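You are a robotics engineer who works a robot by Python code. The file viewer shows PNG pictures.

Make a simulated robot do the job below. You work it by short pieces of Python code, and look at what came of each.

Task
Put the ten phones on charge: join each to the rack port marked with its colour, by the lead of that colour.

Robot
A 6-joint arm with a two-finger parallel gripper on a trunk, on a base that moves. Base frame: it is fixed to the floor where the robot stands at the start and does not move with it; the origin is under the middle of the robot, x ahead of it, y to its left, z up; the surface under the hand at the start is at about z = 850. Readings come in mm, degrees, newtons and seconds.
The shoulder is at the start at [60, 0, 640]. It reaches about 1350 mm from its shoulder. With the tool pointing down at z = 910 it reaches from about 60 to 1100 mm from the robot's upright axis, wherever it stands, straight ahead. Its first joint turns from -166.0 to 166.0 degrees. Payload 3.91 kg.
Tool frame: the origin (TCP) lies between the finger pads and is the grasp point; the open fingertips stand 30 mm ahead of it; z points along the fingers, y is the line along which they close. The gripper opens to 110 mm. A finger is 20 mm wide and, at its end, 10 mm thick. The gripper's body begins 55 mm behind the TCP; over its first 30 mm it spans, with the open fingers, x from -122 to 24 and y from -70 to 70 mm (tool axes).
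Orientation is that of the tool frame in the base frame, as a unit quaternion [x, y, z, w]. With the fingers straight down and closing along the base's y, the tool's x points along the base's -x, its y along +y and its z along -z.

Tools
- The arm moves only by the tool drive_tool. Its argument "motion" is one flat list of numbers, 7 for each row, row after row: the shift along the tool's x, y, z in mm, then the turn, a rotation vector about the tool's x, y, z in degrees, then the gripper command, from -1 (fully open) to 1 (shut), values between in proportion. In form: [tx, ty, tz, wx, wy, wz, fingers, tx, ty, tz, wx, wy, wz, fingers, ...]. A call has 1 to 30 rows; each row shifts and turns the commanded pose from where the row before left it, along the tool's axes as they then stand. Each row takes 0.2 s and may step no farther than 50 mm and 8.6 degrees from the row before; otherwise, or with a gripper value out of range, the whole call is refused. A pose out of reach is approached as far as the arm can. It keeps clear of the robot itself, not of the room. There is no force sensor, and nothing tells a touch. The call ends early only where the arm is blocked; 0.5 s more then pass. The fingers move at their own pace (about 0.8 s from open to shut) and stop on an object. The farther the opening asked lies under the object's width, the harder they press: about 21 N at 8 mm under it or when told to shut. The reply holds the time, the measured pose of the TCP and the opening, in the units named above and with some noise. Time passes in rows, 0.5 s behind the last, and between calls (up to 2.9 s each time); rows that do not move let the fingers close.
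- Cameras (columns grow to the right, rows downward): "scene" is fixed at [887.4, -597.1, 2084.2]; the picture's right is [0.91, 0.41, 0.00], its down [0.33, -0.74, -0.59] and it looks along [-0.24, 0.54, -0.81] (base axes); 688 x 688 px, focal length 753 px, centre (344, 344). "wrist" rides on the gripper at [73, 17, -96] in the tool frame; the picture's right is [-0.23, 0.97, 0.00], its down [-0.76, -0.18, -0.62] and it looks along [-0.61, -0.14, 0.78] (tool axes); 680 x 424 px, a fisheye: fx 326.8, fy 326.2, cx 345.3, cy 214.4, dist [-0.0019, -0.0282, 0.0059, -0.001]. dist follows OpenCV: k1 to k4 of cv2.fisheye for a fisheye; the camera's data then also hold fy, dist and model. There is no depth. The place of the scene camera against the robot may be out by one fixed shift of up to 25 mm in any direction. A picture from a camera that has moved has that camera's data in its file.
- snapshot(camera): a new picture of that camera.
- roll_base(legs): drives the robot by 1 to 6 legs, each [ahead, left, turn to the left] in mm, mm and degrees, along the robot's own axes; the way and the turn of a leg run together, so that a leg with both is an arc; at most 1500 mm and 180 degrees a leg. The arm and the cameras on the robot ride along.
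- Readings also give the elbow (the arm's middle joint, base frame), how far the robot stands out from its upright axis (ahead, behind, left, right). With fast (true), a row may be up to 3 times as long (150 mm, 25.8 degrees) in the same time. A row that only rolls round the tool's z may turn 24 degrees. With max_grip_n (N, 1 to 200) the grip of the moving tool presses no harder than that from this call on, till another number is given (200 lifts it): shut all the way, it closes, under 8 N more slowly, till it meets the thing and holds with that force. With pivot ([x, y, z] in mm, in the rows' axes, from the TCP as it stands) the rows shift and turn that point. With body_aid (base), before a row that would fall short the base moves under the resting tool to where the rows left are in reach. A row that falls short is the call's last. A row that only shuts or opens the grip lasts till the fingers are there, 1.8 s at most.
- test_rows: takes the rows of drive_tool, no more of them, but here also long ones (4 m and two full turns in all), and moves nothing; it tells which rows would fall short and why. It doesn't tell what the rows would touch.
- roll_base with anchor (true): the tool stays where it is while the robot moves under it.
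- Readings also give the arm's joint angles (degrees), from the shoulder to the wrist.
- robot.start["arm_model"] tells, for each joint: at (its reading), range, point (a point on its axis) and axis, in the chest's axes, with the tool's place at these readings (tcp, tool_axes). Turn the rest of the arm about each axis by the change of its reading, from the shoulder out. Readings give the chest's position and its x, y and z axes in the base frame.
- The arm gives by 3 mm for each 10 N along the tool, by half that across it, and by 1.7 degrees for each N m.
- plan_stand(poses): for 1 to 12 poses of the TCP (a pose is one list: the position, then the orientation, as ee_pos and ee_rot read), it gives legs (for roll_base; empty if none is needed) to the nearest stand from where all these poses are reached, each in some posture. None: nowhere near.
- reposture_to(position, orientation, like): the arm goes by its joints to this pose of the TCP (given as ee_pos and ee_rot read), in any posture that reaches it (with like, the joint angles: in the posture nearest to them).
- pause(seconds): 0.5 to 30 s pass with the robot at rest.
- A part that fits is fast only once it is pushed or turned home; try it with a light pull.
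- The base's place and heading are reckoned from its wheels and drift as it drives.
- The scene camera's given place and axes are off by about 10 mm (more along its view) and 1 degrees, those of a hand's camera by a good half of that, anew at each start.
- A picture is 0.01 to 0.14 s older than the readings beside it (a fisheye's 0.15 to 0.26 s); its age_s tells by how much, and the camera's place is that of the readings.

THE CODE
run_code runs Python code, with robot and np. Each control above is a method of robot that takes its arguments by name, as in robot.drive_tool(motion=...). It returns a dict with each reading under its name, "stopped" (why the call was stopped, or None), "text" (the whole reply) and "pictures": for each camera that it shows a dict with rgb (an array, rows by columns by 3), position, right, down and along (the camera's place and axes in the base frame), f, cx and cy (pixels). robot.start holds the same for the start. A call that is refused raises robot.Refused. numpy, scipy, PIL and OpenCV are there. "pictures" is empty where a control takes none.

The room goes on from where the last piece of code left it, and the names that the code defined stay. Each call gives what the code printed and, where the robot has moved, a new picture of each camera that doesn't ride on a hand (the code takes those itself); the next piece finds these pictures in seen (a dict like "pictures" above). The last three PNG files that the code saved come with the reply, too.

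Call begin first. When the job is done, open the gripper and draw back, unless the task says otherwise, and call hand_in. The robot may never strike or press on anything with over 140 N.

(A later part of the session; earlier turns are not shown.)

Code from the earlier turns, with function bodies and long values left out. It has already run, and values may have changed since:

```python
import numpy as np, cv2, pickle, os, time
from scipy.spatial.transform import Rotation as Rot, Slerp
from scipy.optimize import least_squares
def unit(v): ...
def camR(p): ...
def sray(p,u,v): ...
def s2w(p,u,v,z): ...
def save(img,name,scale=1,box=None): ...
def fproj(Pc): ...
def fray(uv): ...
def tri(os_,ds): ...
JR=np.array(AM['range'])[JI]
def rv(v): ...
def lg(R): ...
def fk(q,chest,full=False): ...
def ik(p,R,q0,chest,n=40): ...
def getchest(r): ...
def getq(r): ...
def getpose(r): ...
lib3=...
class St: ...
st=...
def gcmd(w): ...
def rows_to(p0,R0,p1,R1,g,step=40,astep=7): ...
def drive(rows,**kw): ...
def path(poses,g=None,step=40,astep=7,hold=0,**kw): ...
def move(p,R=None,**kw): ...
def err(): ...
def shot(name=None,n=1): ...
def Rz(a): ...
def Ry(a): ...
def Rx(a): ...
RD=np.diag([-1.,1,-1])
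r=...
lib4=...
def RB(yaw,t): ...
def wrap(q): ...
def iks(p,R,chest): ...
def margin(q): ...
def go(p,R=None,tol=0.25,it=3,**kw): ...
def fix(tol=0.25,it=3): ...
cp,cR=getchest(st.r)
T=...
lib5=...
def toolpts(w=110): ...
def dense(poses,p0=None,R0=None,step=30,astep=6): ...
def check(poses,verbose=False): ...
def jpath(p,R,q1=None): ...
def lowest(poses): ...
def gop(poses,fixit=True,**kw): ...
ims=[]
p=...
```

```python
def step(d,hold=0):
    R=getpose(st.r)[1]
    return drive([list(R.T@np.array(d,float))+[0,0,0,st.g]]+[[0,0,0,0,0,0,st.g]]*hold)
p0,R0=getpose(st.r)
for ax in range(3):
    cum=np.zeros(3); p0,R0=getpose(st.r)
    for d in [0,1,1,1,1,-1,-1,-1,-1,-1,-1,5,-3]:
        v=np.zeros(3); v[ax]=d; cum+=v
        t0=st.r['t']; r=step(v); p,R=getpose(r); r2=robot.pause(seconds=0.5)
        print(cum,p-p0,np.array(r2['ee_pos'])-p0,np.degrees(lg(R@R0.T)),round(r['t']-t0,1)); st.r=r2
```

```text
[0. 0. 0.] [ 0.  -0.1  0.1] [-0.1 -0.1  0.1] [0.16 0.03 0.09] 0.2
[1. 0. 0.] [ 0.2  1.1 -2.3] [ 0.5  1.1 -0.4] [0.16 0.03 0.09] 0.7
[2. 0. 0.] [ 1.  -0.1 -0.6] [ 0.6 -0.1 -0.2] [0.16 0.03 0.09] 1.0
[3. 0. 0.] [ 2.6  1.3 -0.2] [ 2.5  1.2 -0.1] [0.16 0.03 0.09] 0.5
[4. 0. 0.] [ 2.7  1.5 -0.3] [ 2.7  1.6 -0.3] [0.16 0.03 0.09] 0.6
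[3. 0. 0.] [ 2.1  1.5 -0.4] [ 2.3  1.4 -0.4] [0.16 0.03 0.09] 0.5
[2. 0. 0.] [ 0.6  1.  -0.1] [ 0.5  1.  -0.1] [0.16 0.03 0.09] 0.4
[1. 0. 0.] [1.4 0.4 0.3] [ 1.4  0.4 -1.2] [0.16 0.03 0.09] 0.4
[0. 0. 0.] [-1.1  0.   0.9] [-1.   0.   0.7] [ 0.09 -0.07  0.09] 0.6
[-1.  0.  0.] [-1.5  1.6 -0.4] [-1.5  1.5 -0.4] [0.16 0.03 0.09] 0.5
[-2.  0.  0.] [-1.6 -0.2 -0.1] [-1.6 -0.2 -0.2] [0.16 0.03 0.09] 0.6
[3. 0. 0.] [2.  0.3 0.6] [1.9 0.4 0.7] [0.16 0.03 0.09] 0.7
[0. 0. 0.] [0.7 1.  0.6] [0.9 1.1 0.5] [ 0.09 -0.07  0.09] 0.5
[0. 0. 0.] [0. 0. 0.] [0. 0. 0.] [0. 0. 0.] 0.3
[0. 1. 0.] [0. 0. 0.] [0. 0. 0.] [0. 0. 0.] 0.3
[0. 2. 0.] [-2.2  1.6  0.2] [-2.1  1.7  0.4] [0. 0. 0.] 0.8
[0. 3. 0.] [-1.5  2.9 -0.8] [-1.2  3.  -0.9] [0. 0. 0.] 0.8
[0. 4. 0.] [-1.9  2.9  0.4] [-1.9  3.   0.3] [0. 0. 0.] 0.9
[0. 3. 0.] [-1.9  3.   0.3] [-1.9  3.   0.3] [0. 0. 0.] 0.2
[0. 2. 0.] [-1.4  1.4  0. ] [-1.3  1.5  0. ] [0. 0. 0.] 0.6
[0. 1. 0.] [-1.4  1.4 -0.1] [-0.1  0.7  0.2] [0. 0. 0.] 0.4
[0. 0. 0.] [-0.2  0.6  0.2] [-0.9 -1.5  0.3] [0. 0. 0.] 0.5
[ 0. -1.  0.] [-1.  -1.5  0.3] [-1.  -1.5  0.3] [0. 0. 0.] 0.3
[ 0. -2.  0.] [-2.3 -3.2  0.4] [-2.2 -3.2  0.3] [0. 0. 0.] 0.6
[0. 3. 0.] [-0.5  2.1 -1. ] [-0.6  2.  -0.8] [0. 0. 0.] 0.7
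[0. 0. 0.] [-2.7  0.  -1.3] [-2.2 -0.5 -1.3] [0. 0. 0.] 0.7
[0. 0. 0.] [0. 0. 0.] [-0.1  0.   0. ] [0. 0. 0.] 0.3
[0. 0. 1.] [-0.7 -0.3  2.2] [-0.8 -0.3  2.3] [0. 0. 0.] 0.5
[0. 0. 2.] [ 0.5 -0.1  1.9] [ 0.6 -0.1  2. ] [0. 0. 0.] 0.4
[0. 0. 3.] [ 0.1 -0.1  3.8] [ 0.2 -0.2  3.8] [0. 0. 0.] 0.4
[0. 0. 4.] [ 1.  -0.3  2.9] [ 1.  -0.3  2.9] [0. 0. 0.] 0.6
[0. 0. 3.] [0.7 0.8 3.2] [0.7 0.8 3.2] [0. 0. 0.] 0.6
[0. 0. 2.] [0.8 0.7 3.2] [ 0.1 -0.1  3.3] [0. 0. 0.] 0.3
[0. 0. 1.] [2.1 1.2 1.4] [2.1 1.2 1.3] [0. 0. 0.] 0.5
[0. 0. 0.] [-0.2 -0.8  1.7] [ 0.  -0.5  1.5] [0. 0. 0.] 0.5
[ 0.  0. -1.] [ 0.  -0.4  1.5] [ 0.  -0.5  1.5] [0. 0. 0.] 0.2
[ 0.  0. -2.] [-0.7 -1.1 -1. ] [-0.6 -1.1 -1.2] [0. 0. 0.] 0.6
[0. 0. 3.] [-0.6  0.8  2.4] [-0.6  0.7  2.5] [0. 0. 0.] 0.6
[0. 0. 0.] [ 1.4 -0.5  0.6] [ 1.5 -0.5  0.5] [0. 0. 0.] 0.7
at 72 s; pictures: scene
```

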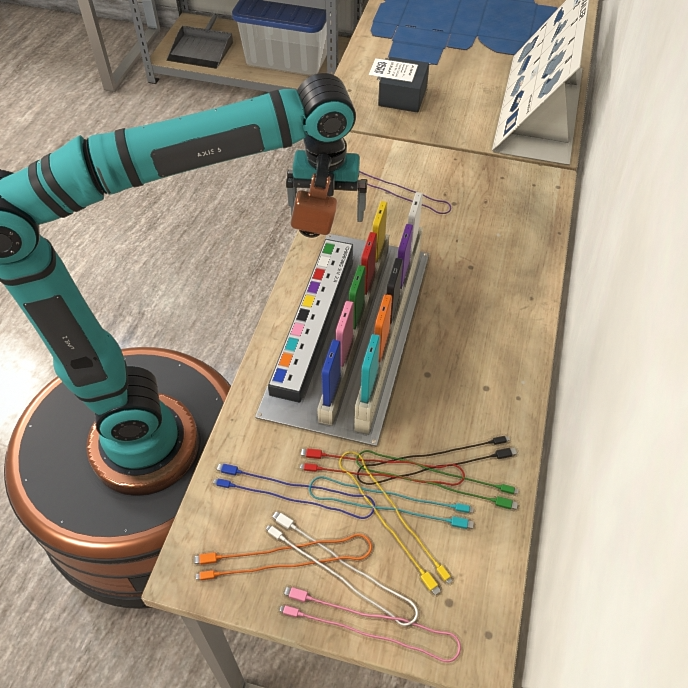

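```python
def trial(steps,hold=0):
    cum=np.zeros(3); p0,R0=getpose(st.r)
    for v in steps:
        cum+=v; t0=st.r['t']; r=step(v,hold); p,R=getpose(r)
        print(cum,p-p0,round(r['t']-t0,1))
trial([[0.25,0,0]]*16)
print()
trial([[0,0,0]]*3,hold=5)
print()
trial([[0,0,0.5]]*8,hold=4)
print()
trial([[0,3,0],[0,-3,0]]*4,hold=5)
```

```text
[0.25 0.   0.  ] [0. 0. 0.] 0.2
[0.5 0.  0. ] [0. 0. 0.] 0.3
[0.75 0.   0.  ] [-1.1 -0.1 -0.4] 0.9
[1. 0. 0.] [0.5 0.6 0.4] 0.6
[1.25 0.   0.  ] [0.5 0.7 0.5] 0.2
[1.5 0.  0. ] [0.5 0.7 0.6] 0.3
[1.75 0.   0.  ] [0.5 0.7 0.5] 0.3
[2. 0. 0.] [0.7 0.9 0.4] 0.6
[2.25 0.   0.  ] [0.9 0.3 0.1] 0.5
[2.5 0.  0. ] [1.3 1.2 2. ] 0.5
[2.75 0.   0.  ] [1.5 1.5 1.9] 0.5
[3. 0. 0.] [1.6 1.5 1.9] 0.2
[3.25 0.   0.  ] [2.1 0.6 0.1] 0.3
[3.5 0.  0. ] [2.2 0.5 0.1] 0.3
[3.75 0.   0.  ] [ 2.9  0.1 -0.3] 0.6
[4. 0. 0.] [ 2.9  0.1 -0.3] 0.2

[0. 0. 0.] [ 0.2  0.2 -0.1] 1.3
[0. 0. 0.] [ 0.2  0.4 -0.2] 1.3
[0. 0. 0.] [ 0.2  0.4 -0.2] 1.3

[0.  0.  0.5] [0. 0. 0.] 1.1
[0. 0. 1.] [ 0.  -0.2  2.1] 1.1
[0.  0.  1.5] [ 0.  -0.2  2.1] 1.1
[0. 0. 2.] [ 0.8 -0.5  3.5] 1.1
[0.  0.  2.5] [ 0.7 -0.3  3.2] 1.1
[0. 0. 3.] [ 0.7 -0.3  3.2] 1.1
[0.  0.  3.5] [ 0.7 -0.3  3.2] 1.1
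[0. 0. 4.] [-1.5 -1.   4.9] 1.1

[0. 3. 0.] [ 1.5  4.5 -0.2] 1.3
[0. 0. 0.] [ 0.3  0.6 -0.8] 1.3
[0. 3. 0.] [ 1.7  4.4 -0.7] 1.3
[0. 0. 0.] [ 2.2  1.9 -1. ] 1.3
[0. 3. 0.] [ 1.4  4.  -0.5] 1.3
[0. 0. 0.] [2.3 0.9 0.8] 1.3
[0. 3. 0.] [1.6 4.5 0.1] 1.3
[0. 0. 0.] [ 1.8  0.9 -1.2] 1.3
at 102 s; pictures: scene
```

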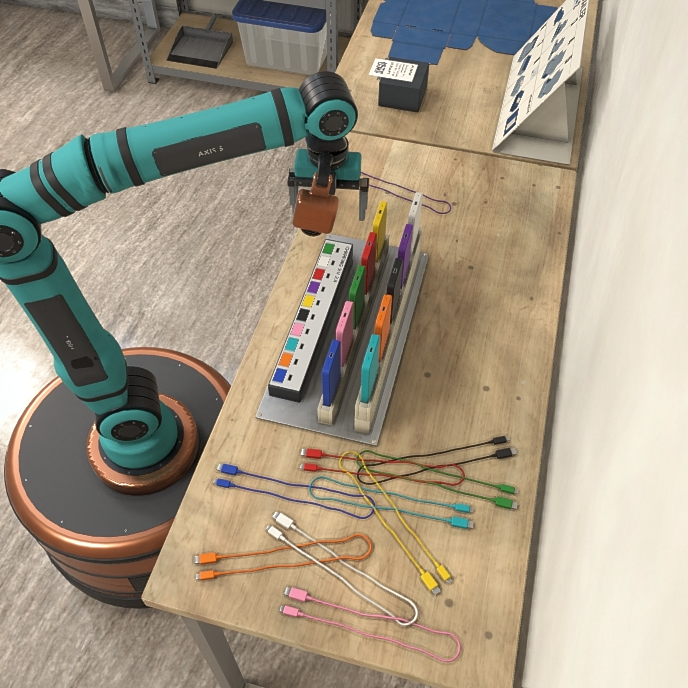

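```python
def camRnow():
    p=robot.snapshot(camera='wrist')['pictures']['wrist']; return Rot.from_matrix(camR(p)).as_matrix()
def trial(steps,hold=0):
    cum=np.zeros(3); p0,R0=getpose(st.r); C0=camRnow(); e0=np.array(st.r['elbow'])
    for v in steps:
        cum+=v; t0=st.r['t']; r=step(v,hold); p,R=getpose(r); C=camRnow()
        print(cum,p-p0,'rot',(np.degrees(lg(C@C0.T))*100).round(),'elb',np.array(r['elbow'])-e0,r['chest position'],round(r['t']-t0,1))
trial([[0,0,-0.3]]*20,hold=3)
print()
trial([[0,0,0]]*6,hold=3)
```

```text
[ 0.   0.  -0.3] [0. 0. 0.] rot [0. 0. 0.] elb [0. 0. 0.] [61.2, 0.7, 639.5] 0.9
[ 0.   0.  -0.6] [0.1 0.  0. ] rot [0. 0. 0.] elb [0. 0. 0.] [61.2, 0.7, 639.5] 0.9
[ 0.   0.  -0.9] [0.1 0.  0. ] rot [0. 0. 0.] elb [0. 0. 0.] [61.2, 0.7, 639.5] 0.9
[ 0.   0.  -1.2] [-1.7  0.3 -0.6] rot [ -2.   6. -13.] elb [0. 0. 0.] [61.2, 0.7, 639.5] 0.9
[ 0.   0.  -1.5] [-1.6  0.3 -0.5] rot [ -2.   5. -13.] elb [0. 0. 0.] [61.2, 0.7, 639.5] 0.9
[ 0.   0.  -1.8] [-0.2  0.7 -1.7] rot [-8.  9. -6.] elb [0. 0. 0.] [61.2, 0.7, 639.5] 0.9
[ 0.   0.  -2.1] [-0.2  0.8 -1.7] rot [-8.  9. -6.] elb [0. 0. 0.] [61.2, 0.7, 639.5] 0.9
[ 0.   0.  -2.4] [ 0.   1.1 -1.9] rot [-8.  9. -6.] elb [0. 0. 0.] [61.2, 0.7, 639.5] 0.9
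[ 0.   0.  -2.7] [-1.9  1.4 -2.6] rot [ -2.   5. -17.] elb [0. 0. 0.] [61.2, 0.7, 639.5] 0.9
[ 0.  0. -3.] [-1.9  1.4 -2.6] rot [ -2.   4. -17.] elb [0. 0. 0.] [61.2, 0.7, 639.5] 0.9
[ 0.   0.  -3.3] [-1.9  1.3 -2.6] rot [ -2.   4. -17.] elb [0. 0. 0.] [61.2, 0.7, 639.5] 0.9
[ 0.   0.  -3.6] [-1.8  1.  -3. ] rot [ -2.   5. -17.] elb [0. 0. 0.] [61.3, 0.8, 639.5] 0.9
[ 0.   0.  -3.9] [-0.3 -0.3 -2. ] rot [11. 10. -5.] elb [0. 0. 0.] [61.2, 0.7, 639.5] 0.9
[ 0.   0.  -4.2] [-0.1  0.1 -2.2] rot [11. 10. -5.] elb [0. 0. 0.] [61.2, 0.7, 639.5] 0.9
[ 0.   0.  -4.5] [-0.1  0.1 -2.2] rot [11.  9. -5.] elb [0. 0. 0.] [61.2, 0.7, 639.5] 0.9
[ 0.   0.  -4.8] [-0.1 -0.5 -4.3] rot [  7.  -3. -23.] elb [-2.5  1.1 -3.6] [61.2, 0.7, 639.5] 0.9
[ 0.   0.  -5.1] [-0.1 -0.5 -4.3] rot [  7.  -3. -23.] elb [-2.5  1.1 -3.6] [61.2, 0.7, 639.5] 0.9
[ 0.   0.  -5.4] [-0.1 -0.5 -4.3] rot [  7.  -3. -23.] elb [-2.5  1.1 -3.6] [61.2, 0.7, 639.5] 0.9
[ 0.   0.  -5.7] [ 0.1  0.  -5.6] rot [ 0.  2. -8.] elb [-0.6  0.3 -7.3] [61.2, 0.7, 639.5] 0.9
[ 0.  0. -6.] [ 0.1  0.  -5.6] rot [ 0.  2. -8.] elb [-0.6  0.3 -7.3] [61.2, 0.7, 639.5] 0.9

[0. 0. 0.] [0. 0. 0.] rot [-0.  0.  0.] elb [0. 0. 0.] [61.2, 0.7, 639.5] 0.9
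[0. 0. 0.] [0. 0. 0.] rot [-0.  0.  0.] elb [0. 0. 0.] [61.2, 0.7, 639.5] 0.9
[0. 0. 0.] [0. 0. 0.] rot [-0.  0.  0.] elb [0. 0. 0.] [61.2, 0.7, 639.5] 0.9
[0. 0. 0.] [0. 0. 0.] rot [-0.  0.  0.] elb [0. 0. 0.] [61.2, 0.7, 639.5] 0.9
[0. 0. 0.] [0. 0. 0.] rot [0. 0. 0.] elb [0. 0. 0.] [61.2, 0.7, 639.5] 0.9
[0. 0. 0.] [0. 0. 0.] rot [-0.  0.  0.] elb [0. 0. 0.] [61.2, 0.7, 639.5] 0.9
at 125 s; pictures: scene
```

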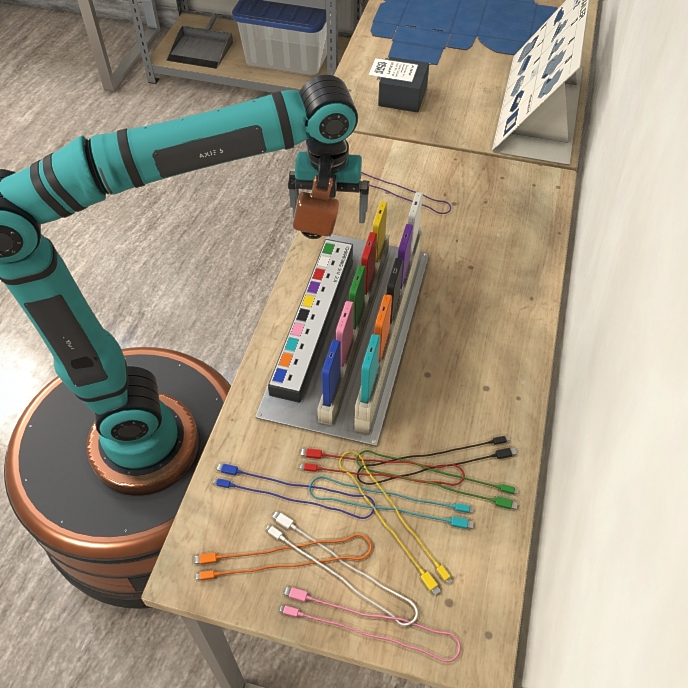

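```python
exec(r'''
def fix(tol=1.6,it=2):
    p,R=st.p,st.R
    for i in range(it):
        ep,er=err()
        if np.linalg.norm(ep)<tol and np.linalg.norm(er)<0.3: break
        if np.linalg.norm(ep)>15: print('big error',ep); break
        st.p,Rm=getpose(st.r)
        if np.linalg.norm(er)>0.25: st.R=Rm
        move(p,R,hold=2)
    return err()
''')
st.p,st.R=getpose(st.r)
P=jpath([400,340,1130],RB(9,50)); print(check(P,True),lowest(P))
for p,R in P[::5]: print(p,R[:,2])
```

```text
margin 19.8 ikerr 0.0 jump 4.9 q end [ -60.  -22.  111.  -42.   62. -119.] min [ -60.  -22.   95.  -42.   62. -119.] max [-40. -11. 111.  -1.  95. 104.]
True 1056.4549864629607
[ 425.85  300.72 1126.66] [ 0.02 -0.01 -1.  ]
[ 424.82  301.94 1121.44] [ 0.11 -0.03 -0.99]
[ 423.97  303.54 1117.82] [ 0.2  -0.04 -0.98]
[ 423.08  305.73 1115.75] [ 0.3  -0.05 -0.95]
[ 421.89  308.71 1115.17] [ 0.39 -0.05 -0.92]
[ 420.11  312.61 1115.95] [ 0.47 -0.03 -0.88]
[ 417.47  317.51 1117.93] [ 0.55 -0.01 -0.83]
[ 413.68  323.45 1120.93] [ 0.63  0.02 -0.78]
[ 408.48  330.42 1124.73] [ 0.69  0.06 -0.72]
[ 401.6   338.32 1129.08] [ 0.75  0.11 -0.66]
at 125 s; pictures: none, as the robot has not moved
```

```python
print(gop(P,hold=2))
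ims=[]
for i,(p,R) in enumerate([([400,340,1130],RB(9,50)),([500,330,1120],RB(9,50)),([410,330,1030],RB(9,50)),([405,330,975],RB(9,50))]):
    print(gop([(p,R)] if i!=2 else [([410,330,1120],R),(p,R)],hold=3),st.r['joint angles']); s=shot('d%d'%(i+1),3); ims.append(s['rgb'])
save(np.vstack([np.hstack(ims[:2]),np.hstack(ims[2:4])]),'w.png')
save(ims[3],'w2.png',4,(200,100,500,280))
```

```text
(array([ 1.7, -1.8,  0.6]), array([-0.21, -0.11, -0.11]))
(array([-0.4, -0.2,  0.5]), array([-0.21, -0.11, -0.11])) [-60.0, -22.2, 0.0, 111.0, -42.6, 62.1, -118.5]
(array([-0.8, -0.4,  1.5]), array([0.18, 0.28, 0.08])) [-47.1, -17.4, 0.0, 108.6, -36.7, 51.8, -128.4]
(array([-1.6,  0.4,  0.1]), array([-0.27,  0.04, -0.01])) [-57.8, -22.6, 0.0, 121.8, -46.1, 53.3, -111.9]
(array([-0.3, -0.7,  0.7]), array([-0.23,  0.14, -0.11])) [-58.2, -22.2, 0.0, 127.2, -49.7, 49.6, -106.0]
at 147 s; pictures: scene, w.png, w2.png
```

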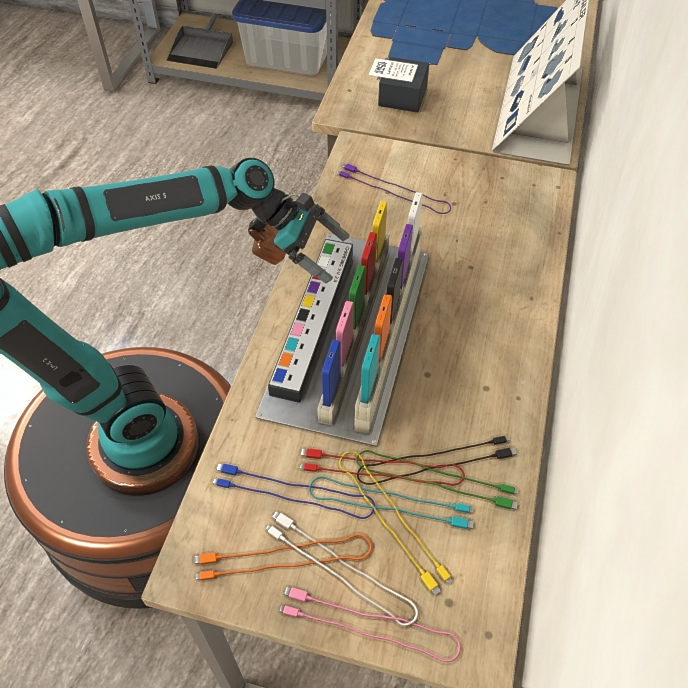

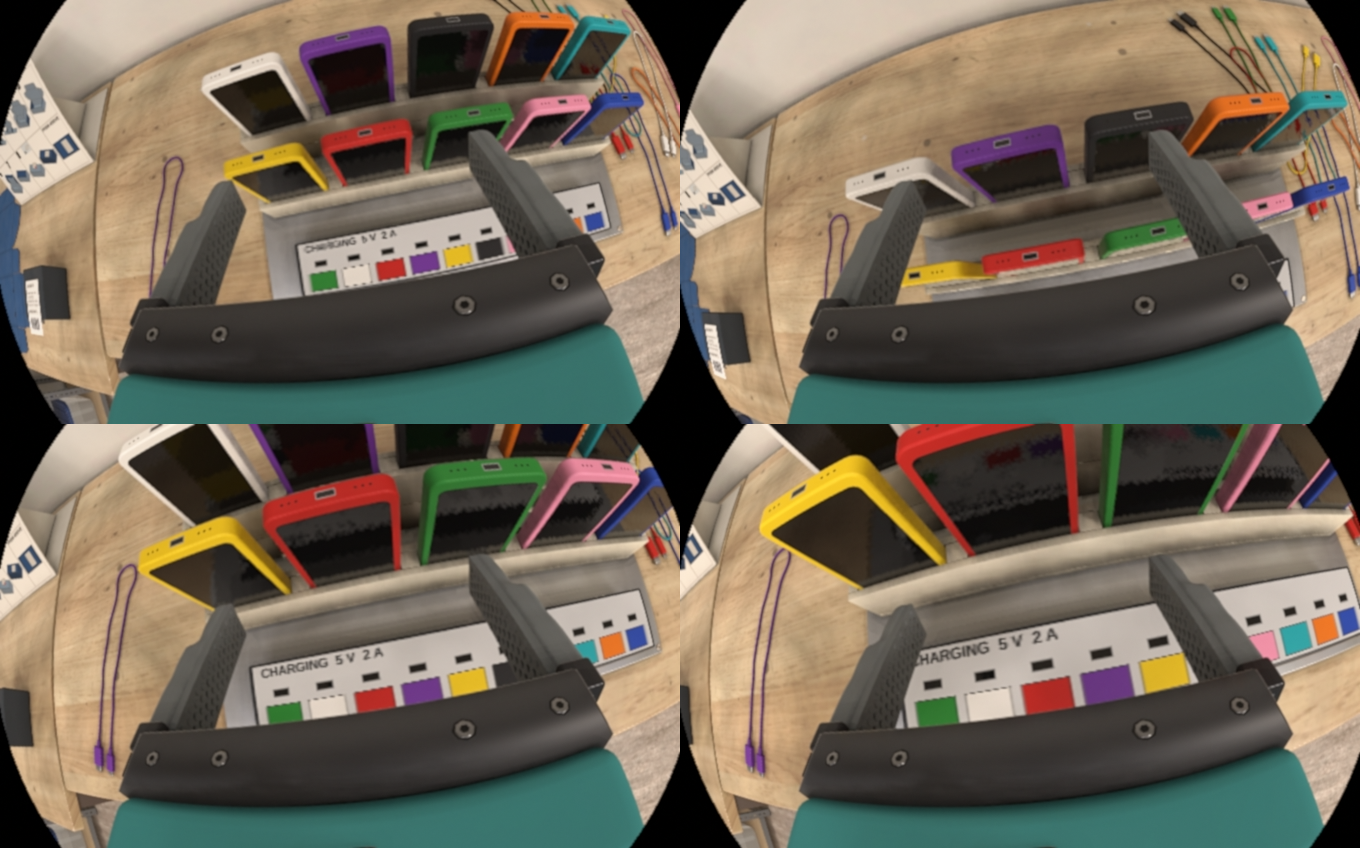

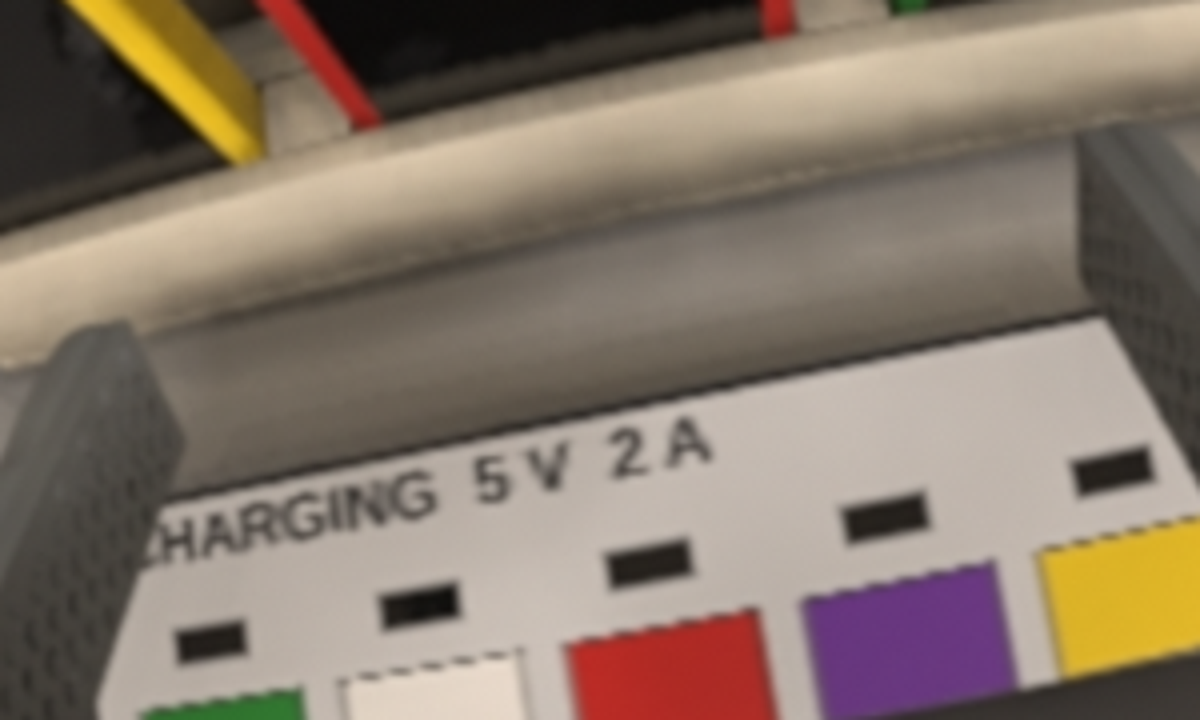

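```python
lib6 = r'''
if 'CAL' not in globals(): CAL=np.zeros(6)
def campose(s,cal=None):
    cal=CAL if cal is None else cal
    if 'Rc' not in s: s['Rc']=Rot.from_matrix(camR(s)).as_matrix()
    return np.array(s['position'])+s['Rc']@cal[:3], s['Rc']@rv(np.radians(cal[3:6]))
def proj(s,X,cal=None):
    o,R=campose(s,cal); return fproj((np.atleast_2d(X)-o)@R)
def backp(s,uv,z):
    o,R=campose(s); d=fray(uv)@R.T; return o+d*((z-o[2])/d[:,2])[:,None]
def rectify(s,c,ex,ey,hx,hy,res):
    # rows: -ex (top = +ex) ; columns: -ey (left = +ey)
    a=np.arange(hx,-hx-1e-9,-res); b=np.arange(hy,-hy-1e-9,-res)
    X=np.array(c,float)+a[:,None,None]*ex+b[None,:,None]*ey
    uv=proj(s,X.reshape(-1,3)).reshape(len(a),len(b),2).astype(np.float32)
    return cv2.remap(s['rgb'],uv[...,0],uv[...,1],cv2.INTER_CUBIC,borderMode=cv2.BORDER_CONSTANT),a,b
def peak(M):
    i,j=np.unravel_index(np.argmax(M),M.shape); di=dj=0
    if 0<i<M.shape[0]-1: di=0.5*(M[i-1,j]-M[i+1,j])/(M[i-1,j]-2*M[i,j]+M[i+1,j]-1e-12)
    if 0<j<M.shape[1]-1: dj=0.5*(M[i,j-1]-M[i,j+1])/(M[i,j-1]-2*M[i,j]+M[i,j+1]-1e-12)
    edge=i in(0,M.shape[0]-1) or j in(0,M.shape[1]-1)
    return i+di,j+dj,float(M[i,j])*(not edge)
def findslot(s,c,yaw,w=13.5,h=6,mw=4,mh=3,search=8,res=0.25):
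    ex,ey=Rz(yaw)[:,0],Rz(yaw)[:,1]; hx,hy=h/2+mh,w/2+mw
    hx=round(hx/res)*res; hy=round(hy/res)*res
    im,a,b=rectify(s,c,ex,ey,hx+search,hy+search,res); g=im.astype(np.float32).max(2)
    ta=np.arange(hx,-hx-1e-9,-res); tb=np.arange(hy,-hy-1e-9,-res)
    sg=np.linalg.norm(campose(s)[0]-c)/327*1.0
    from scipy.special import erf
    f=lambda t,L:0.5*(erf((t+L/2)/sg/1.414)-erf((t-L/2)/sg/1.414))
    T=(1-f(ta,h)[:,None]*f(tb,w)[None,:]).astype(np.float32)
    i,j,sc=peak(cv2.matchTemplate(g,T,cv2.TM_CCOEFF_NORMED))
    X=np.array(c,float)+(search-i*res)*ex+(search-j*res)*ey
    return X,sc
RACK=['blue','orange','teal','pink','black','yellow','purple','red','white','green']
'''
open('lib6.py','w').write(lib6); exec(lib6)
rk=np.array([459.3,80.7,896,9.2,37.6])
def rports(rk): return rk[:3]+np.arange(10)[:,None]*rk[4]*Rz(rk[3])[:,1]
names=[k for k in st.shots]
def detect(search):
    obs=[]
    for n in names:
        s=st.shots[n]
        for i,c in enumerate(rports(rk)):
            X,sc=findslot(s,c,rk[3],search=search)
            if sc>0.88: obs.append((n,i,proj(s,X)[0],sc))
    return obs
def res(x,obs):
    P=rports(x[6:11]); return np.concatenate([proj(st.shots[n],P[i],x[:6])[0]-uv for n,i,uv,sc in obs])
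for search in (12,5,3):
    obs=detect(search)
    f=least_squares(res,np.r_[CAL,rk],args=(obs,),loss='soft_l1',f_scale=0.5); CAL=f.x[:6]; rk=f.x[6:]
    e=f.fun.reshape(-1,2); print(len(obs),CAL,rk,np.sqrt((e**2).mean()))
for n in names:
    m=[o[0]==n for o in obs]; print(n,sum(m),e[m].mean(0),e[m].std(0))
```

```text
16 [-5.7  -0.41 -0.16  0.06  0.87 -0.15] [451.13  73.39 891.92  10.27  37.64] 0.22068073979174269
71 [-3.49  0.22 -0.34  0.22  0.64 -0.14] [450.69  72.66 891.12  10.06  37.92] 0.5134066223163881
71 [-3.49  0.22 -0.34  0.22  0.64 -0.14] [450.69  72.67 891.12  10.06  37.92] 0.513573015434448
c0 10 [0.58 0.07] [0.42 0.08]
c1 10 [-0.81 -0.  ] [0.2  0.16]
c2 8 [0.3  0.94] [0.14 0.06]
c3 5 [-0.22 -0.6 ] [0.06 0.23]
c4 6 [ 0.02 -0.03] [0.04 0.05]
c5 8 [-0.53 -0.3 ] [0.48 0.4 ]
d1 7 [ 0.69 -0.45] [0.18 0.03]
code13:57: RuntimeWarning: Mean of empty slice.
  m=[o[0]==n for o in obs]; print(n,sum(m),e[m].mean(0),e[m].std(0))
numpy/_core/_methods.py:136: RuntimeWarning: invalid value encountered in divide
  ret = um.true_divide(
numpy/_core/_methods.py:222: RuntimeWarning: Degrees of freedom <= 0 for slice
  ret = _var(a, axis=axis, dtype=dtype, out=out, ddof=ddof,
numpy/_core/_methods.py:180: RuntimeWarning: invalid value encountered in divide
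  arrmean = um.true_divide(arrmean, div, out=arrmean,
numpy/_core/_methods.py:211: RuntimeWarning: invalid value encountered in divide
  ret = um.true_divide(
d2 0 [nan nan] [nan nan]
d3 8 [0.14 0.56] [0.21 0.05]
d4 9 [-0.2  -0.15] [0.11 0.1 ]
at 147 s; pictures: none, as the robot has not moved
```

```python
ref=shot('t0',2)
def portoff(s,ref,idx=(6,7,8)):
    q=dict(ref); q['rgb']=s['rgb']
    return np.mean([findslot(q,rports(rk)[i],rk[3],search=8)[0]-rports(rk)[i] for i in idx],0)
o0=portoff(ref,ref); p0=np.array(st.r['ee_pos']); cum=np.zeros(3)
for v in [[0.3,0,0]]*8+[[0,0.3,0]]*6+[[-2.4,-1.8,0]]+[[0,0,10],[0,0,-10]]:
    cum+=v; move(st.p+v,hold=3); s=shot('t1',1)
    print(cum,'read',np.array(st.r['ee_pos'])-p0,'seen',-(portoff(s,ref)-o0)[:2])
```

```text
[0.3 0.  0. ] read [0.1 0.  0. ] seen [ 0.19 -0.18]
[0.6 0.  0. ] read [1.5 1.2 1.1] seen [0.82 0.47]
[0.9 0.  0. ] read [1.5 1.2 1.1] seen [0.78 0.32]
[1.2 0.  0. ] read [1.7 0.9 1. ] seen [0.94 0.03]
[1.5 0.  0. ] read [1.7 0.9 1. ] seen [0.94 0.06]
[1.8 0.  0. ] read [3.1 0.8 0.9] seen [2.03 0.21]
[2.1 0.  0. ] read [3.  0.8 0.9] seen [2.01 0.22]
[2.4 0.  0. ] read [3.  0.8 0.9] seen [2.   0.21]
[2.4 0.3 0. ] read [3.  0.8 0.9] seen [1.99 0.23]
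[2.4 0.6 0. ] read [3.  0.8 0.9] seen [2.   0.23]
[2.4 0.9 0. ] read [ 3.3  2.  -0.1] seen [2.76 1.44]
[2.4 1.2 0. ] read [ 3.3  2.  -0.1] seen [2.75 1.4 ]
[2.4 1.5 0. ] read [3.3 3.1 0.8] seen [2.52 2.09]
[2.4 1.8 0. ] read [3.4 2.9 0.7] seen [2.65 1.84]
[0. 0. 0.] read [1.3 0.7 0.4] seen [0.04 0.38]
[ 0.  0. 10.] read [ 0.7  3.2 10.9] seen [1.27 1.2 ]
[0. 0. 0.] read [0.3 0.2 0.5] seen [ 0.43 -0.15]
at 163 s; pictures: scene
```

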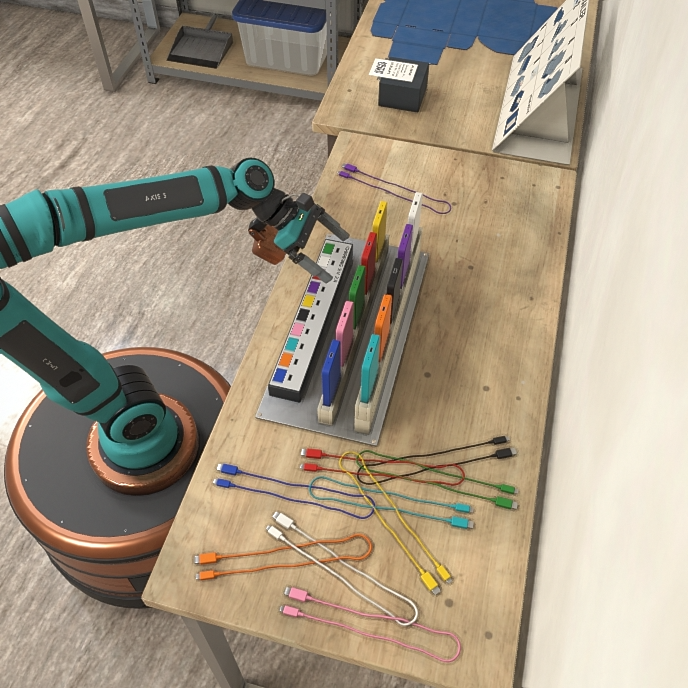

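```python
lib7=r'''
def fix(tol=2.2,it=1):
    p,R=st.p,st.R
    for i in range(it):
        ep,er=err()
        if np.linalg.norm(ep)<tol and np.linalg.norm(er)<0.45: break
        if np.linalg.norm(ep)>15: print('big error',ep); break
        st.p,Rm=getpose(st.r)
        if np.linalg.norm(er)>0.45: st.R=Rm
        move(p,R,hold=2)
    return err()
def RP(yaw,t):  # pick orientation: plug tip points along yaw, tool leans t from upright, camera on the cable side
    return RB(yaw,t)@Rz(180)
'''
open('lib7.py','w').write(lib7); exec(lib7)
gop([([405,330,1140],RB(9,50))])
P=jpath([480,-100,1130],RP(10,-15)); print(check(P,True),lowest(P))
gop(P)
ims=[]
for i,(p,R) in enumerate([([470,-130,1000],RP(10,-15)),([640,-100,1000],RP(10,-15)),([590,-240,980],RP(10,-15)),([810,-90,1000],RP(10,-15))]):
    print(gop([(p,R)],hold=3),st.r['joint angles']); s=shot('e%d'%(i+1),3); ims.append(s['rgb'])
save(np.vstack([np.hstack(ims[:2]),np.hstack(ims[2:4])]),'w.png')
```

```text
margin 5.7 ikerr 0.0 jump 2.6 q end [ 11. -10.  95.  -6. 109. -22.] min [ -56.  -22.   95.  -40.   63. -118.] max [ 11. -10. 110.  -6. 109. -22.]
True 1070.2792674272876
(array([ 0.7, -0.1,  0.3]), array([-0.08,  0.23,  0.08])) [14.6, -11.4, 0.0, 109.4, -6.3, 95.8, -24.6]
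(array([ 0.2,  1.8, -0.4]), array([-0.08,  0.23,  0.08])) [7.9, 4.0, 0.0, 93.7, -4.7, 96.6, -18.0]
(array([ 1.1, -1.2,  0. ]), array([-0.08,  0.23,  0.08])) [21.7, 3.1, 0.0, 97.0, -7.9, 92.8, -31.3]
(array([1.5, 0.1, 0.3]), array([-0.08,  0.23,  0.08])) [5.7, 20.9, 0.0, 71.3, -4.2, 102.2, -16.2]
at 183 s; pictures: scene, w.png
```

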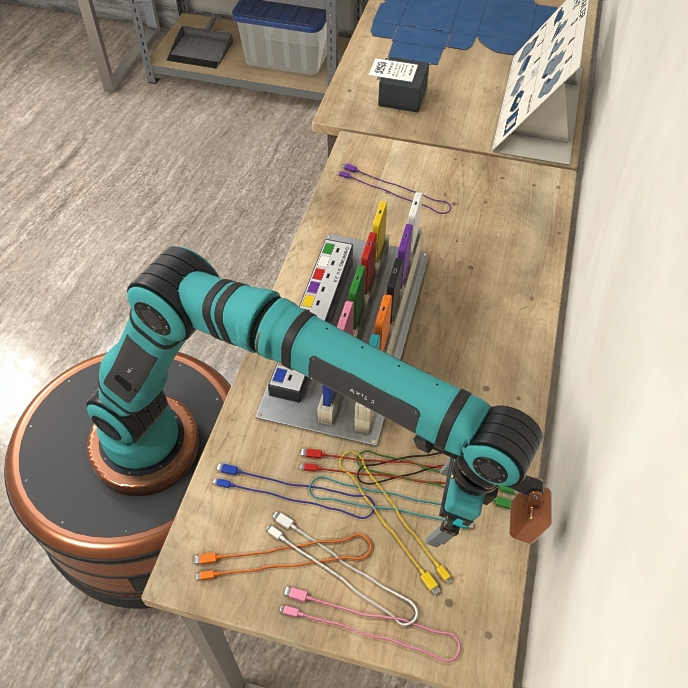

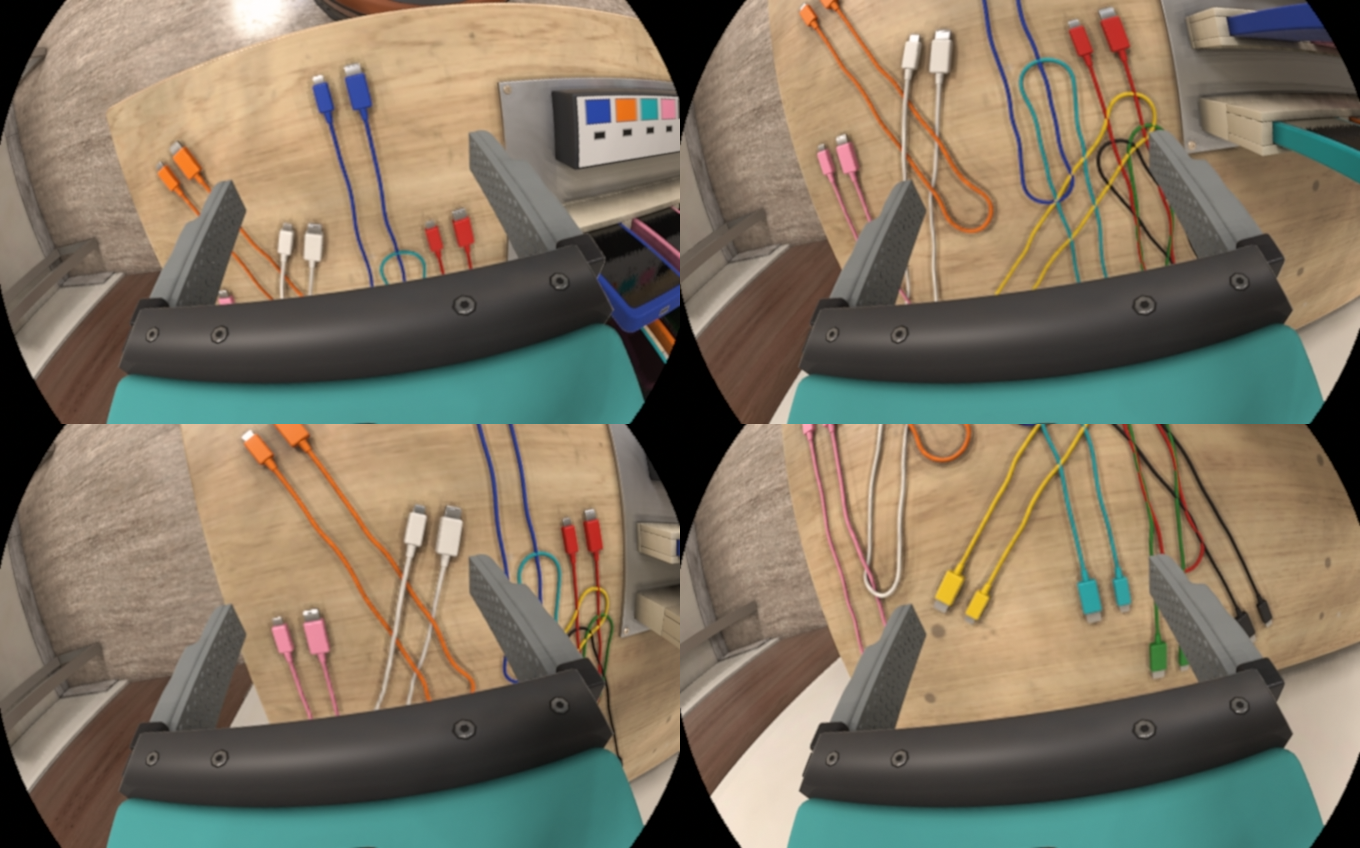

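```python
gop([([700,-100,1000],RP(10,-15))],hold=3); shot('e5',3)
ex,ey=Rz(10)[:,0],Rz(10)[:,1]
def ncc_z(a,b,c,h,zs):
    out=[]
    for z in zs:
        A=rectify(st.shots[a],[c[0],c[1],z],ex,ey,h,h,0.5)[0].astype(np.float32).mean(2)
        B=rectify(st.shots[b],[c[0],c[1],z],ex,ey,h,h,0.5)[0].astype(np.float32).mean(2)
        A=cv2.GaussianBlur(A,(0,0),2)-cv2.GaussianBlur(A,(0,0),12);B=cv2.GaussianBlur(B,(0,0),2)-cv2.GaussianBlur(B,(0,0),12)
        out.append((A*B).sum()/np.sqrt((A*A).sum()*(B*B).sum()))
    i=np.argmax(out); return zs[i],round(float(out[i]),2)
zs=np.arange(840,862,0.5)
print(ncc_z('e1','e3',(505,-190),18,zs),ncc_z('e2','e4',(760,-150),18,zs),ncc_z('e2','e1',(600,-130),12,zs),ncc_z('c1','c2',(400,0),18,zs),ncc_z('d4','c0',(430,600),40,zs))
ims=[rectify(st.shots[n],[c[0],c[1],852],ex,ey,110,130,0.4)[0] for n,c in (('e2',(660,-50)),('e5',(740,-20)),('e3',(590,-230)),('e4',(840,-130)))]
save(np.vstack([np.hstack(ims[:2]),np.hstack(ims[2:4])]),'w.png')
```

```text
(np.float64(848.5), 0.99) (np.float64(846.0), 0.91) (np.float64(850.5), 0.98) (np.float64(840.0), 0.95) (np.float64(851.0), 0.88)
at 185 s; pictures: scene, w.png
```

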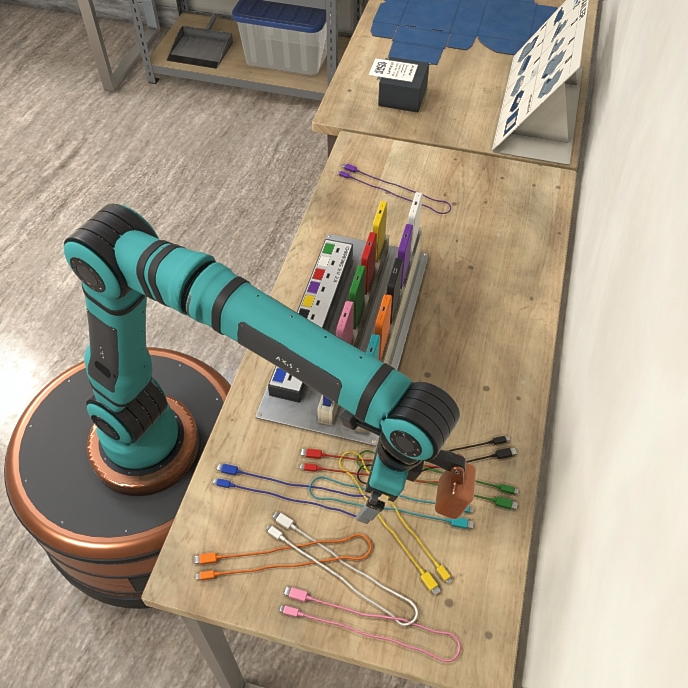

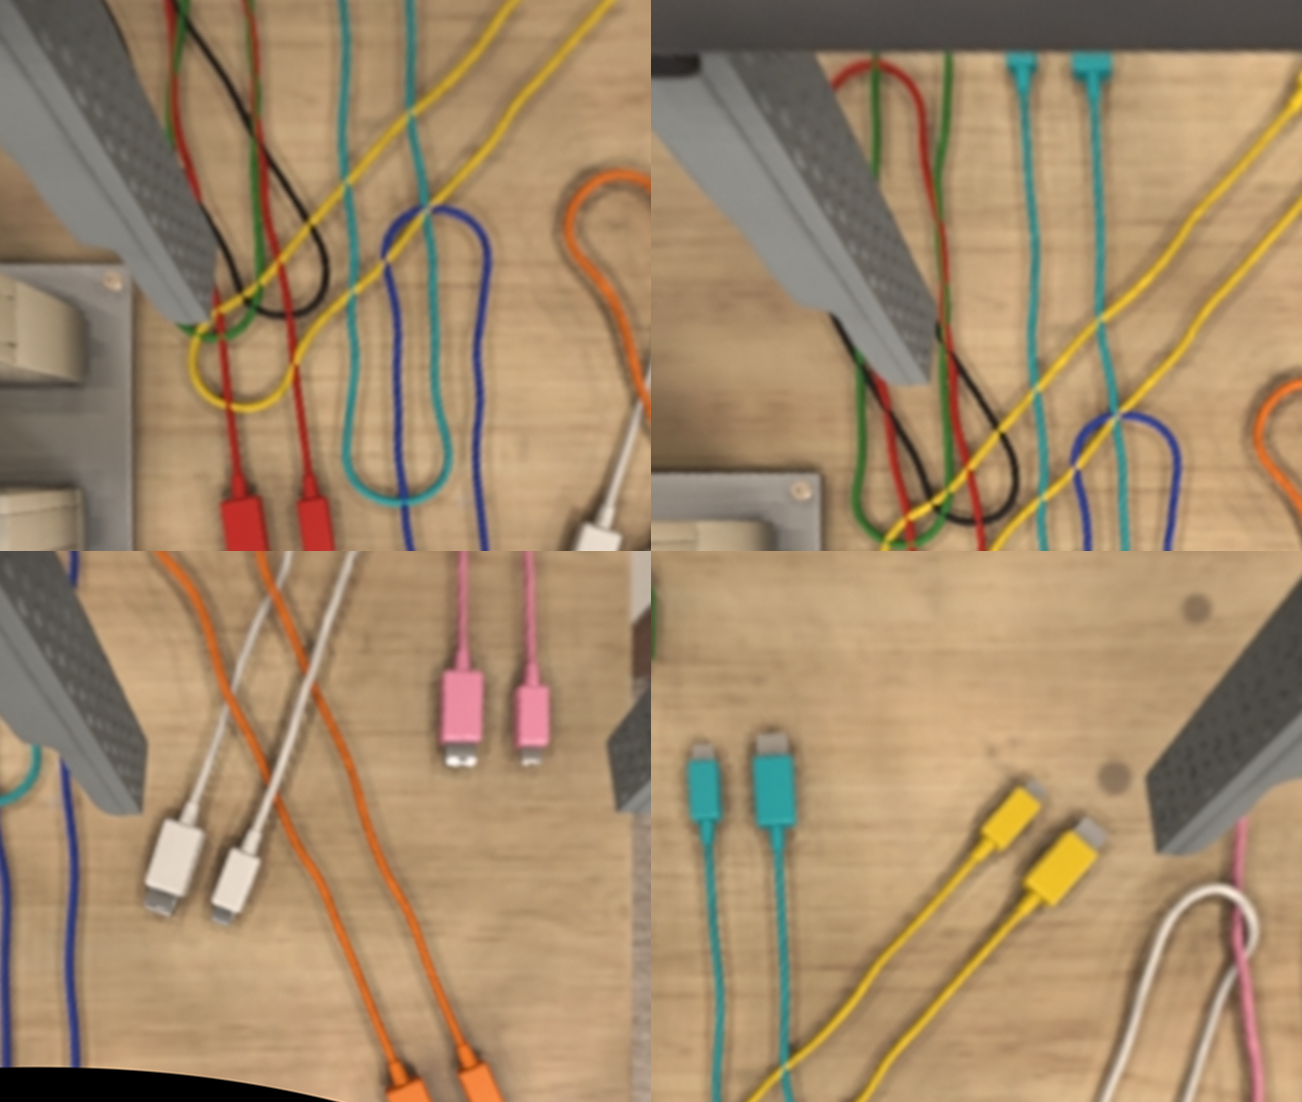

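```python
TC=[];TR=[]
for n,s in st.shots.items():
    p,R=getpose(s['r']); campose(s); TC.append(R.T@(np.array(s['position'])-p)); TR.append(R.T@s['Rc'])
TC=np.array(TC); print(TC.mean(0),TC.std(0)); TRm=Rot.from_matrix(TR).mean().as_matrix(); print(TRm,np.degrees(np.std([lg(TRm.T@r) for r in TR],0)))
print('cal cam in tool',TC.mean(0)+TRm@CAL[:3])
def T2B(v): return Rz(10)@np.array(v,float)
def B2T(v): return Rz(-10)@np.array(v,float)
def triw(obs):
    os_=[];ds=[]
    for n,uv in obs:
        o,R=campose(st.shots[n]); os_.append(o); ds.append(R@fray(uv)[0])
    return tri(os_,ds)
for k,o in {'yel':[('d1',(258,158)),('d2',(914-680,275)),('d3',(177,540-424))],'red':[('d1',(365,132)),('d2',(1030-680,256)),('d3',(325,493-424))],'green':[('d1',(473,117)),('d2',(1158-680,231)),('d3',(491,467-424))],'pink':[('d1',(562,104)),('d2',(1266-680,205)),('d3',(592,467-424))],
 'white':[('d1',(236,68)),('d2',(880-680,175)),('c0',(492,245))],'purple':[('d1',(344,36)),('d2',(1004-680,142)),('c0',(397,275))],'black':[('d1',(453,19)),('d2',(1143-680,114))],'orange':[('d1',(542,17)),('d2',(1252-680,99))]}.items():
    X,e=triw(o); print(k,X,B2T(X),np.round(e,1))
ims=[]
for n,c in (('d3',(540,255,1011)),('d2',(540,255,1011)),('d2',(610,255,1045)),('d2',(610,164,1045)),('d3',(540,346,1011)),('d2',(610,346,1045))):
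    ims.append(rectify(st.shots[n],T2B(c),ex,ey,15,50,0.15)[0])
save(np.vstack([np.hstack(ims[i:i+2]) for i in(0,2,4)]),'w.png')
```

```text
[ 73.03  16.61 -95.28] [0.83 0.95 0.94]
[[-0.23 -0.76 -0.61]
 [ 0.97 -0.18 -0.14]
 [ 0.   -0.62  0.78]] [0.09 0.1  0.08]
cal cam in tool [ 73.86  13.22 -95.68]
yel [ 472.78  436.13 1013.66] [ 541.33  347.41 1013.66] [0.8 0.6 1.2]
red [ 488.54  346.25 1013.96] [ 541.25  256.16 1013.96] [0.3 0.3 0.5]
green [ 503.52  256.45 1012.23] [ 540.4   165.11 1012.23] [2.7 1.2 1.6]
pink [ 524.52  163.45 1004.76] [ 544.93   69.89 1004.76] [2.4 6.5 8.4]
white [ 541.7   448.74 1051.84] [ 611.39  347.86 1051.84] [0.3 0.6 0.8]
purple [ 558.86  357.95 1051.11] [ 612.52  255.47 1051.11] [0.5 0.2 0.4]
black [ 575.18  267.86 1050.98] [ 612.96  163.91 1050.98] [0. 0.]
orange [ 595.14  176.16 1045.63] [ 616.69   70.14 1045.63] [0.1 0.1]
at 185 s; pictures: w.png
```

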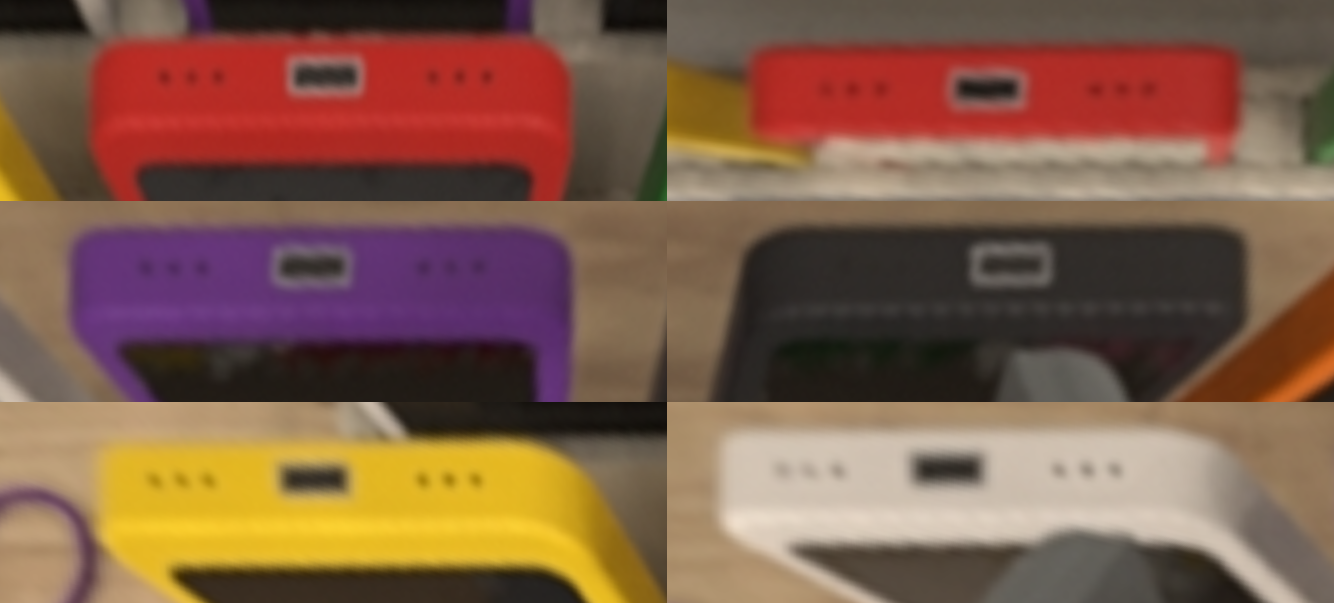

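```python
lib8=r'''
from scipy.special import erf
def T2B(v): return Rz(10)@np.array(v,float)
def B2T(v): return Rz(-10)@np.array(v,float)
def findport(s,c,yaw,w=9.6,h=4.0,rim=0.85,mw=3.2,mh=3.0,search=5,res=0.2):
    ex,ey=Rz(yaw)[:,0],Rz(yaw)[:,1]; hx,hy=round((h/2+mh)/res)*res,round((w/2+mw)/res)*res
    search=round(search/res)*res
    im,a,b=rectify(s,c,ex,ey,hx+search,hy+search,res); im=im.astype(np.float32)
    ta=np.arange(hx,-hx-1e-6,-res); tb=np.arange(hy,-hy-1e-6,-res)
    sg=np.linalg.norm(campose(s)[0]-c)/327*0.85
    f=lambda t,L:0.5*(erf((t+L/2)/sg/1.414)-erf((t-L/2)/sg/1.414))
    I=f(ta,h)[:,None]*f(tb,w)[None,:]; O=f(ta,h+2*rim)[:,None]*f(tb,w+2*rim)[None,:]
    B=np.stack([np.ones(I.size),I.ravel(),O.ravel()],1); Q=np.linalg.qr(B)[0]
    num=0;den=0
    for ch in range(3):
        g=np.ascontiguousarray(im[...,ch]-im[...,ch].mean())
        C=[cv2.matchTemplate(g,Q[:,k].reshape(I.shape).astype(np.float32),cv2.TM_CCORR) for k in range(3)]
        S=cv2.matchTemplate(g*g,np.ones(I.shape,np.float32),cv2.TM_CCORR)
        num=num+C[1]**2+C[2]**2; den=den+S-C[0]**2+I.size*4
    i,j,sc=peak(num/den)
    return np.array(c,float)+(search-i*res)*ex+(search-j*res)*ey,sc
NEAR=['blue','pink','green','red','yellow']; FAR=['teal','orange','black','purple','white']
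'''
open('lib8.py','w').write(lib8); exec(lib8)
ph=np.array([541.3,-17.5,1014,612,-17.5,1051,91.2])
def pports(ph,yaw): 
    return np.array([Rz(yaw)@np.array([ph[3*r],ph[3*r+1]+i*ph[6],ph[3*r+2]]) for r in(0,1) for i in range(5)])
names=[n for n in st.shots if n[0] in 'cde']
def allports(x): return np.vstack([rports(x[6:11]),pports(x[11:18],x[9])])
x=np.r_[CAL,rk,ph]
def detect2(x,search):
    obs=[];P=allports(x)
    for n in names:
        s=st.shots[n]
        for i,c in enumerate(P):
            uv=proj(s,c)[0]; o=campose(s)[0]
            if not(10<uv[0]<670 and 5<uv[1]<300) or unit(o-c)[2]<0.6: continue
            X,sc=findslot(s,c,x[9],search=search) if i<10 else findport(s,c,x[9],search=search)
            if sc>(0.88 if i<10 else 0.75): obs.append((n,i,proj(s,X)[0],sc))
    return obs
def res2(y,obs,used):
    P=allports(y); D=y[18:].reshape(-1,6); out=[]
    for k,n in enumerate(used):
        oo=[o for o in obs if o[0]==n]
        out.append(((proj(st.shots[n],P[[o[1] for o in oo]],y[:6]+D[k])-np.array([o[2] for o in oo]))/0.15).ravel())
    return np.concatenate(out+[(D/[0.7,0.7,0.7,.08,.08,.08]).ravel()])
for search in(4,3):
    obs=detect2(x,search); used=sorted({o[0] for o in obs})
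    f=least_squares(res2,np.r_[x,np.zeros(6*len(used))],args=(obs,used),loss='soft_l1'); x=f.x[:18]; CAL=x[:6]
    print(len(obs),x,'rms px',0.15*np.sqrt((f.fun[:2*len(obs)]**2).mean()))
print('sd',np.sqrt(np.diag(np.linalg.inv(f.jac.T@f.jac)))[:18])
print(dict(zip(used,f.x[18:].reshape(-1,6).round(2).tolist())))
oo=[o for n in used for o in obs if o[0]==n]; e=0.15*f.fun[:2*len(obs)].reshape(-1,2)
for i in range(20): m=[o[1]==i for o in oo]; print(i,sum(m),np.abs(e[m]).mean(0) if sum(m) else None)
rk=x[6:11]; ph=x[11:18]
print('cal cam in tool',TC.mean(0)+TRm@CAL[:3])
```

```text
110 [  -2.74    0.2    -1.72    0.16    0.53   -0.2   450.66   72.39  891.82   10.13   37.94  542.21  -21.08 1013.31  612.16  -21.05 1053.11   91.88] rms px 0.056746126590907255
110 [  -2.74    0.2    -1.72    0.16    0.53   -0.2   450.67   72.39  891.82   10.13   37.94  542.21  -21.09 1013.31  612.16  -21.05 1053.11   91.88] rms px 0.05654680770935923
sd [0.32 0.48 1.25 0.04 0.04 0.08 0.56 0.46 1.21 0.08 0.07 0.55 0.82 1.15 0.6  0.83 1.16 0.18]
{'c0': [-0.07, 0.74, -0.59, 0.02, 0.08, 0.12], 'c1': [0.34, 0.1, -0.25, -0.05, -0.17, -0.19], 'c2': [-0.18, 0.96, -0.29, -0.04, 0.02, 0.03], 'c3': [-0.66, -0.08, -0.51, 0.04, 0.03, -0.06], 'c4': [-0.14, -0.34, 0.61, -0.0, 0.09, -0.08], 'c5': [-0.16, -0.04, -0.74, -0.05, -0.17, 0.27], 'd1': [0.67, -0.35, 0.2, 0.03, 0.01, -0.03], 'd2': [0.36, -0.41, 1.08, 0.03, 0.02, 0.06], 'd3': [0.01, 0.45, 0.33, -0.01, -0.01, -0.02], 'd4': [-0.24, -0.07, 0.39, 0.0, -0.03, 0.02], 'e1': [0.13, -0.48, 0.0, 0.02, -0.01, -0.0]}
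0 8 [0.05 0.03]
1 7 [0.04 0.03]
2 7 [0.04 0.04]
3 5 [0.04 0.03]
4 6 [0.04 0.02]
5 8 [0.06 0.02]
6 8 [0.04 0.02]
7 9 [0.04 0.04]
8 8 [0.06 0.04]
9 8 [0.07 0.05]
10 2 [0.06 0.01]
11 6 [0.04 0.04]
12 7 [0.05 0.05]
13 7 [0.05 0.05]
14 6 [0.07 0.08]
15 0 None
16 2 [0.02 0.01]
17 1 [0.02 0.03]
18 2 [0.03 0.02]
19 3 [0.08 0.03]
cal cam in tool [ 74.55  14.15 -96.75]
at 185 s; pictures: none, as the robot has not moved
```

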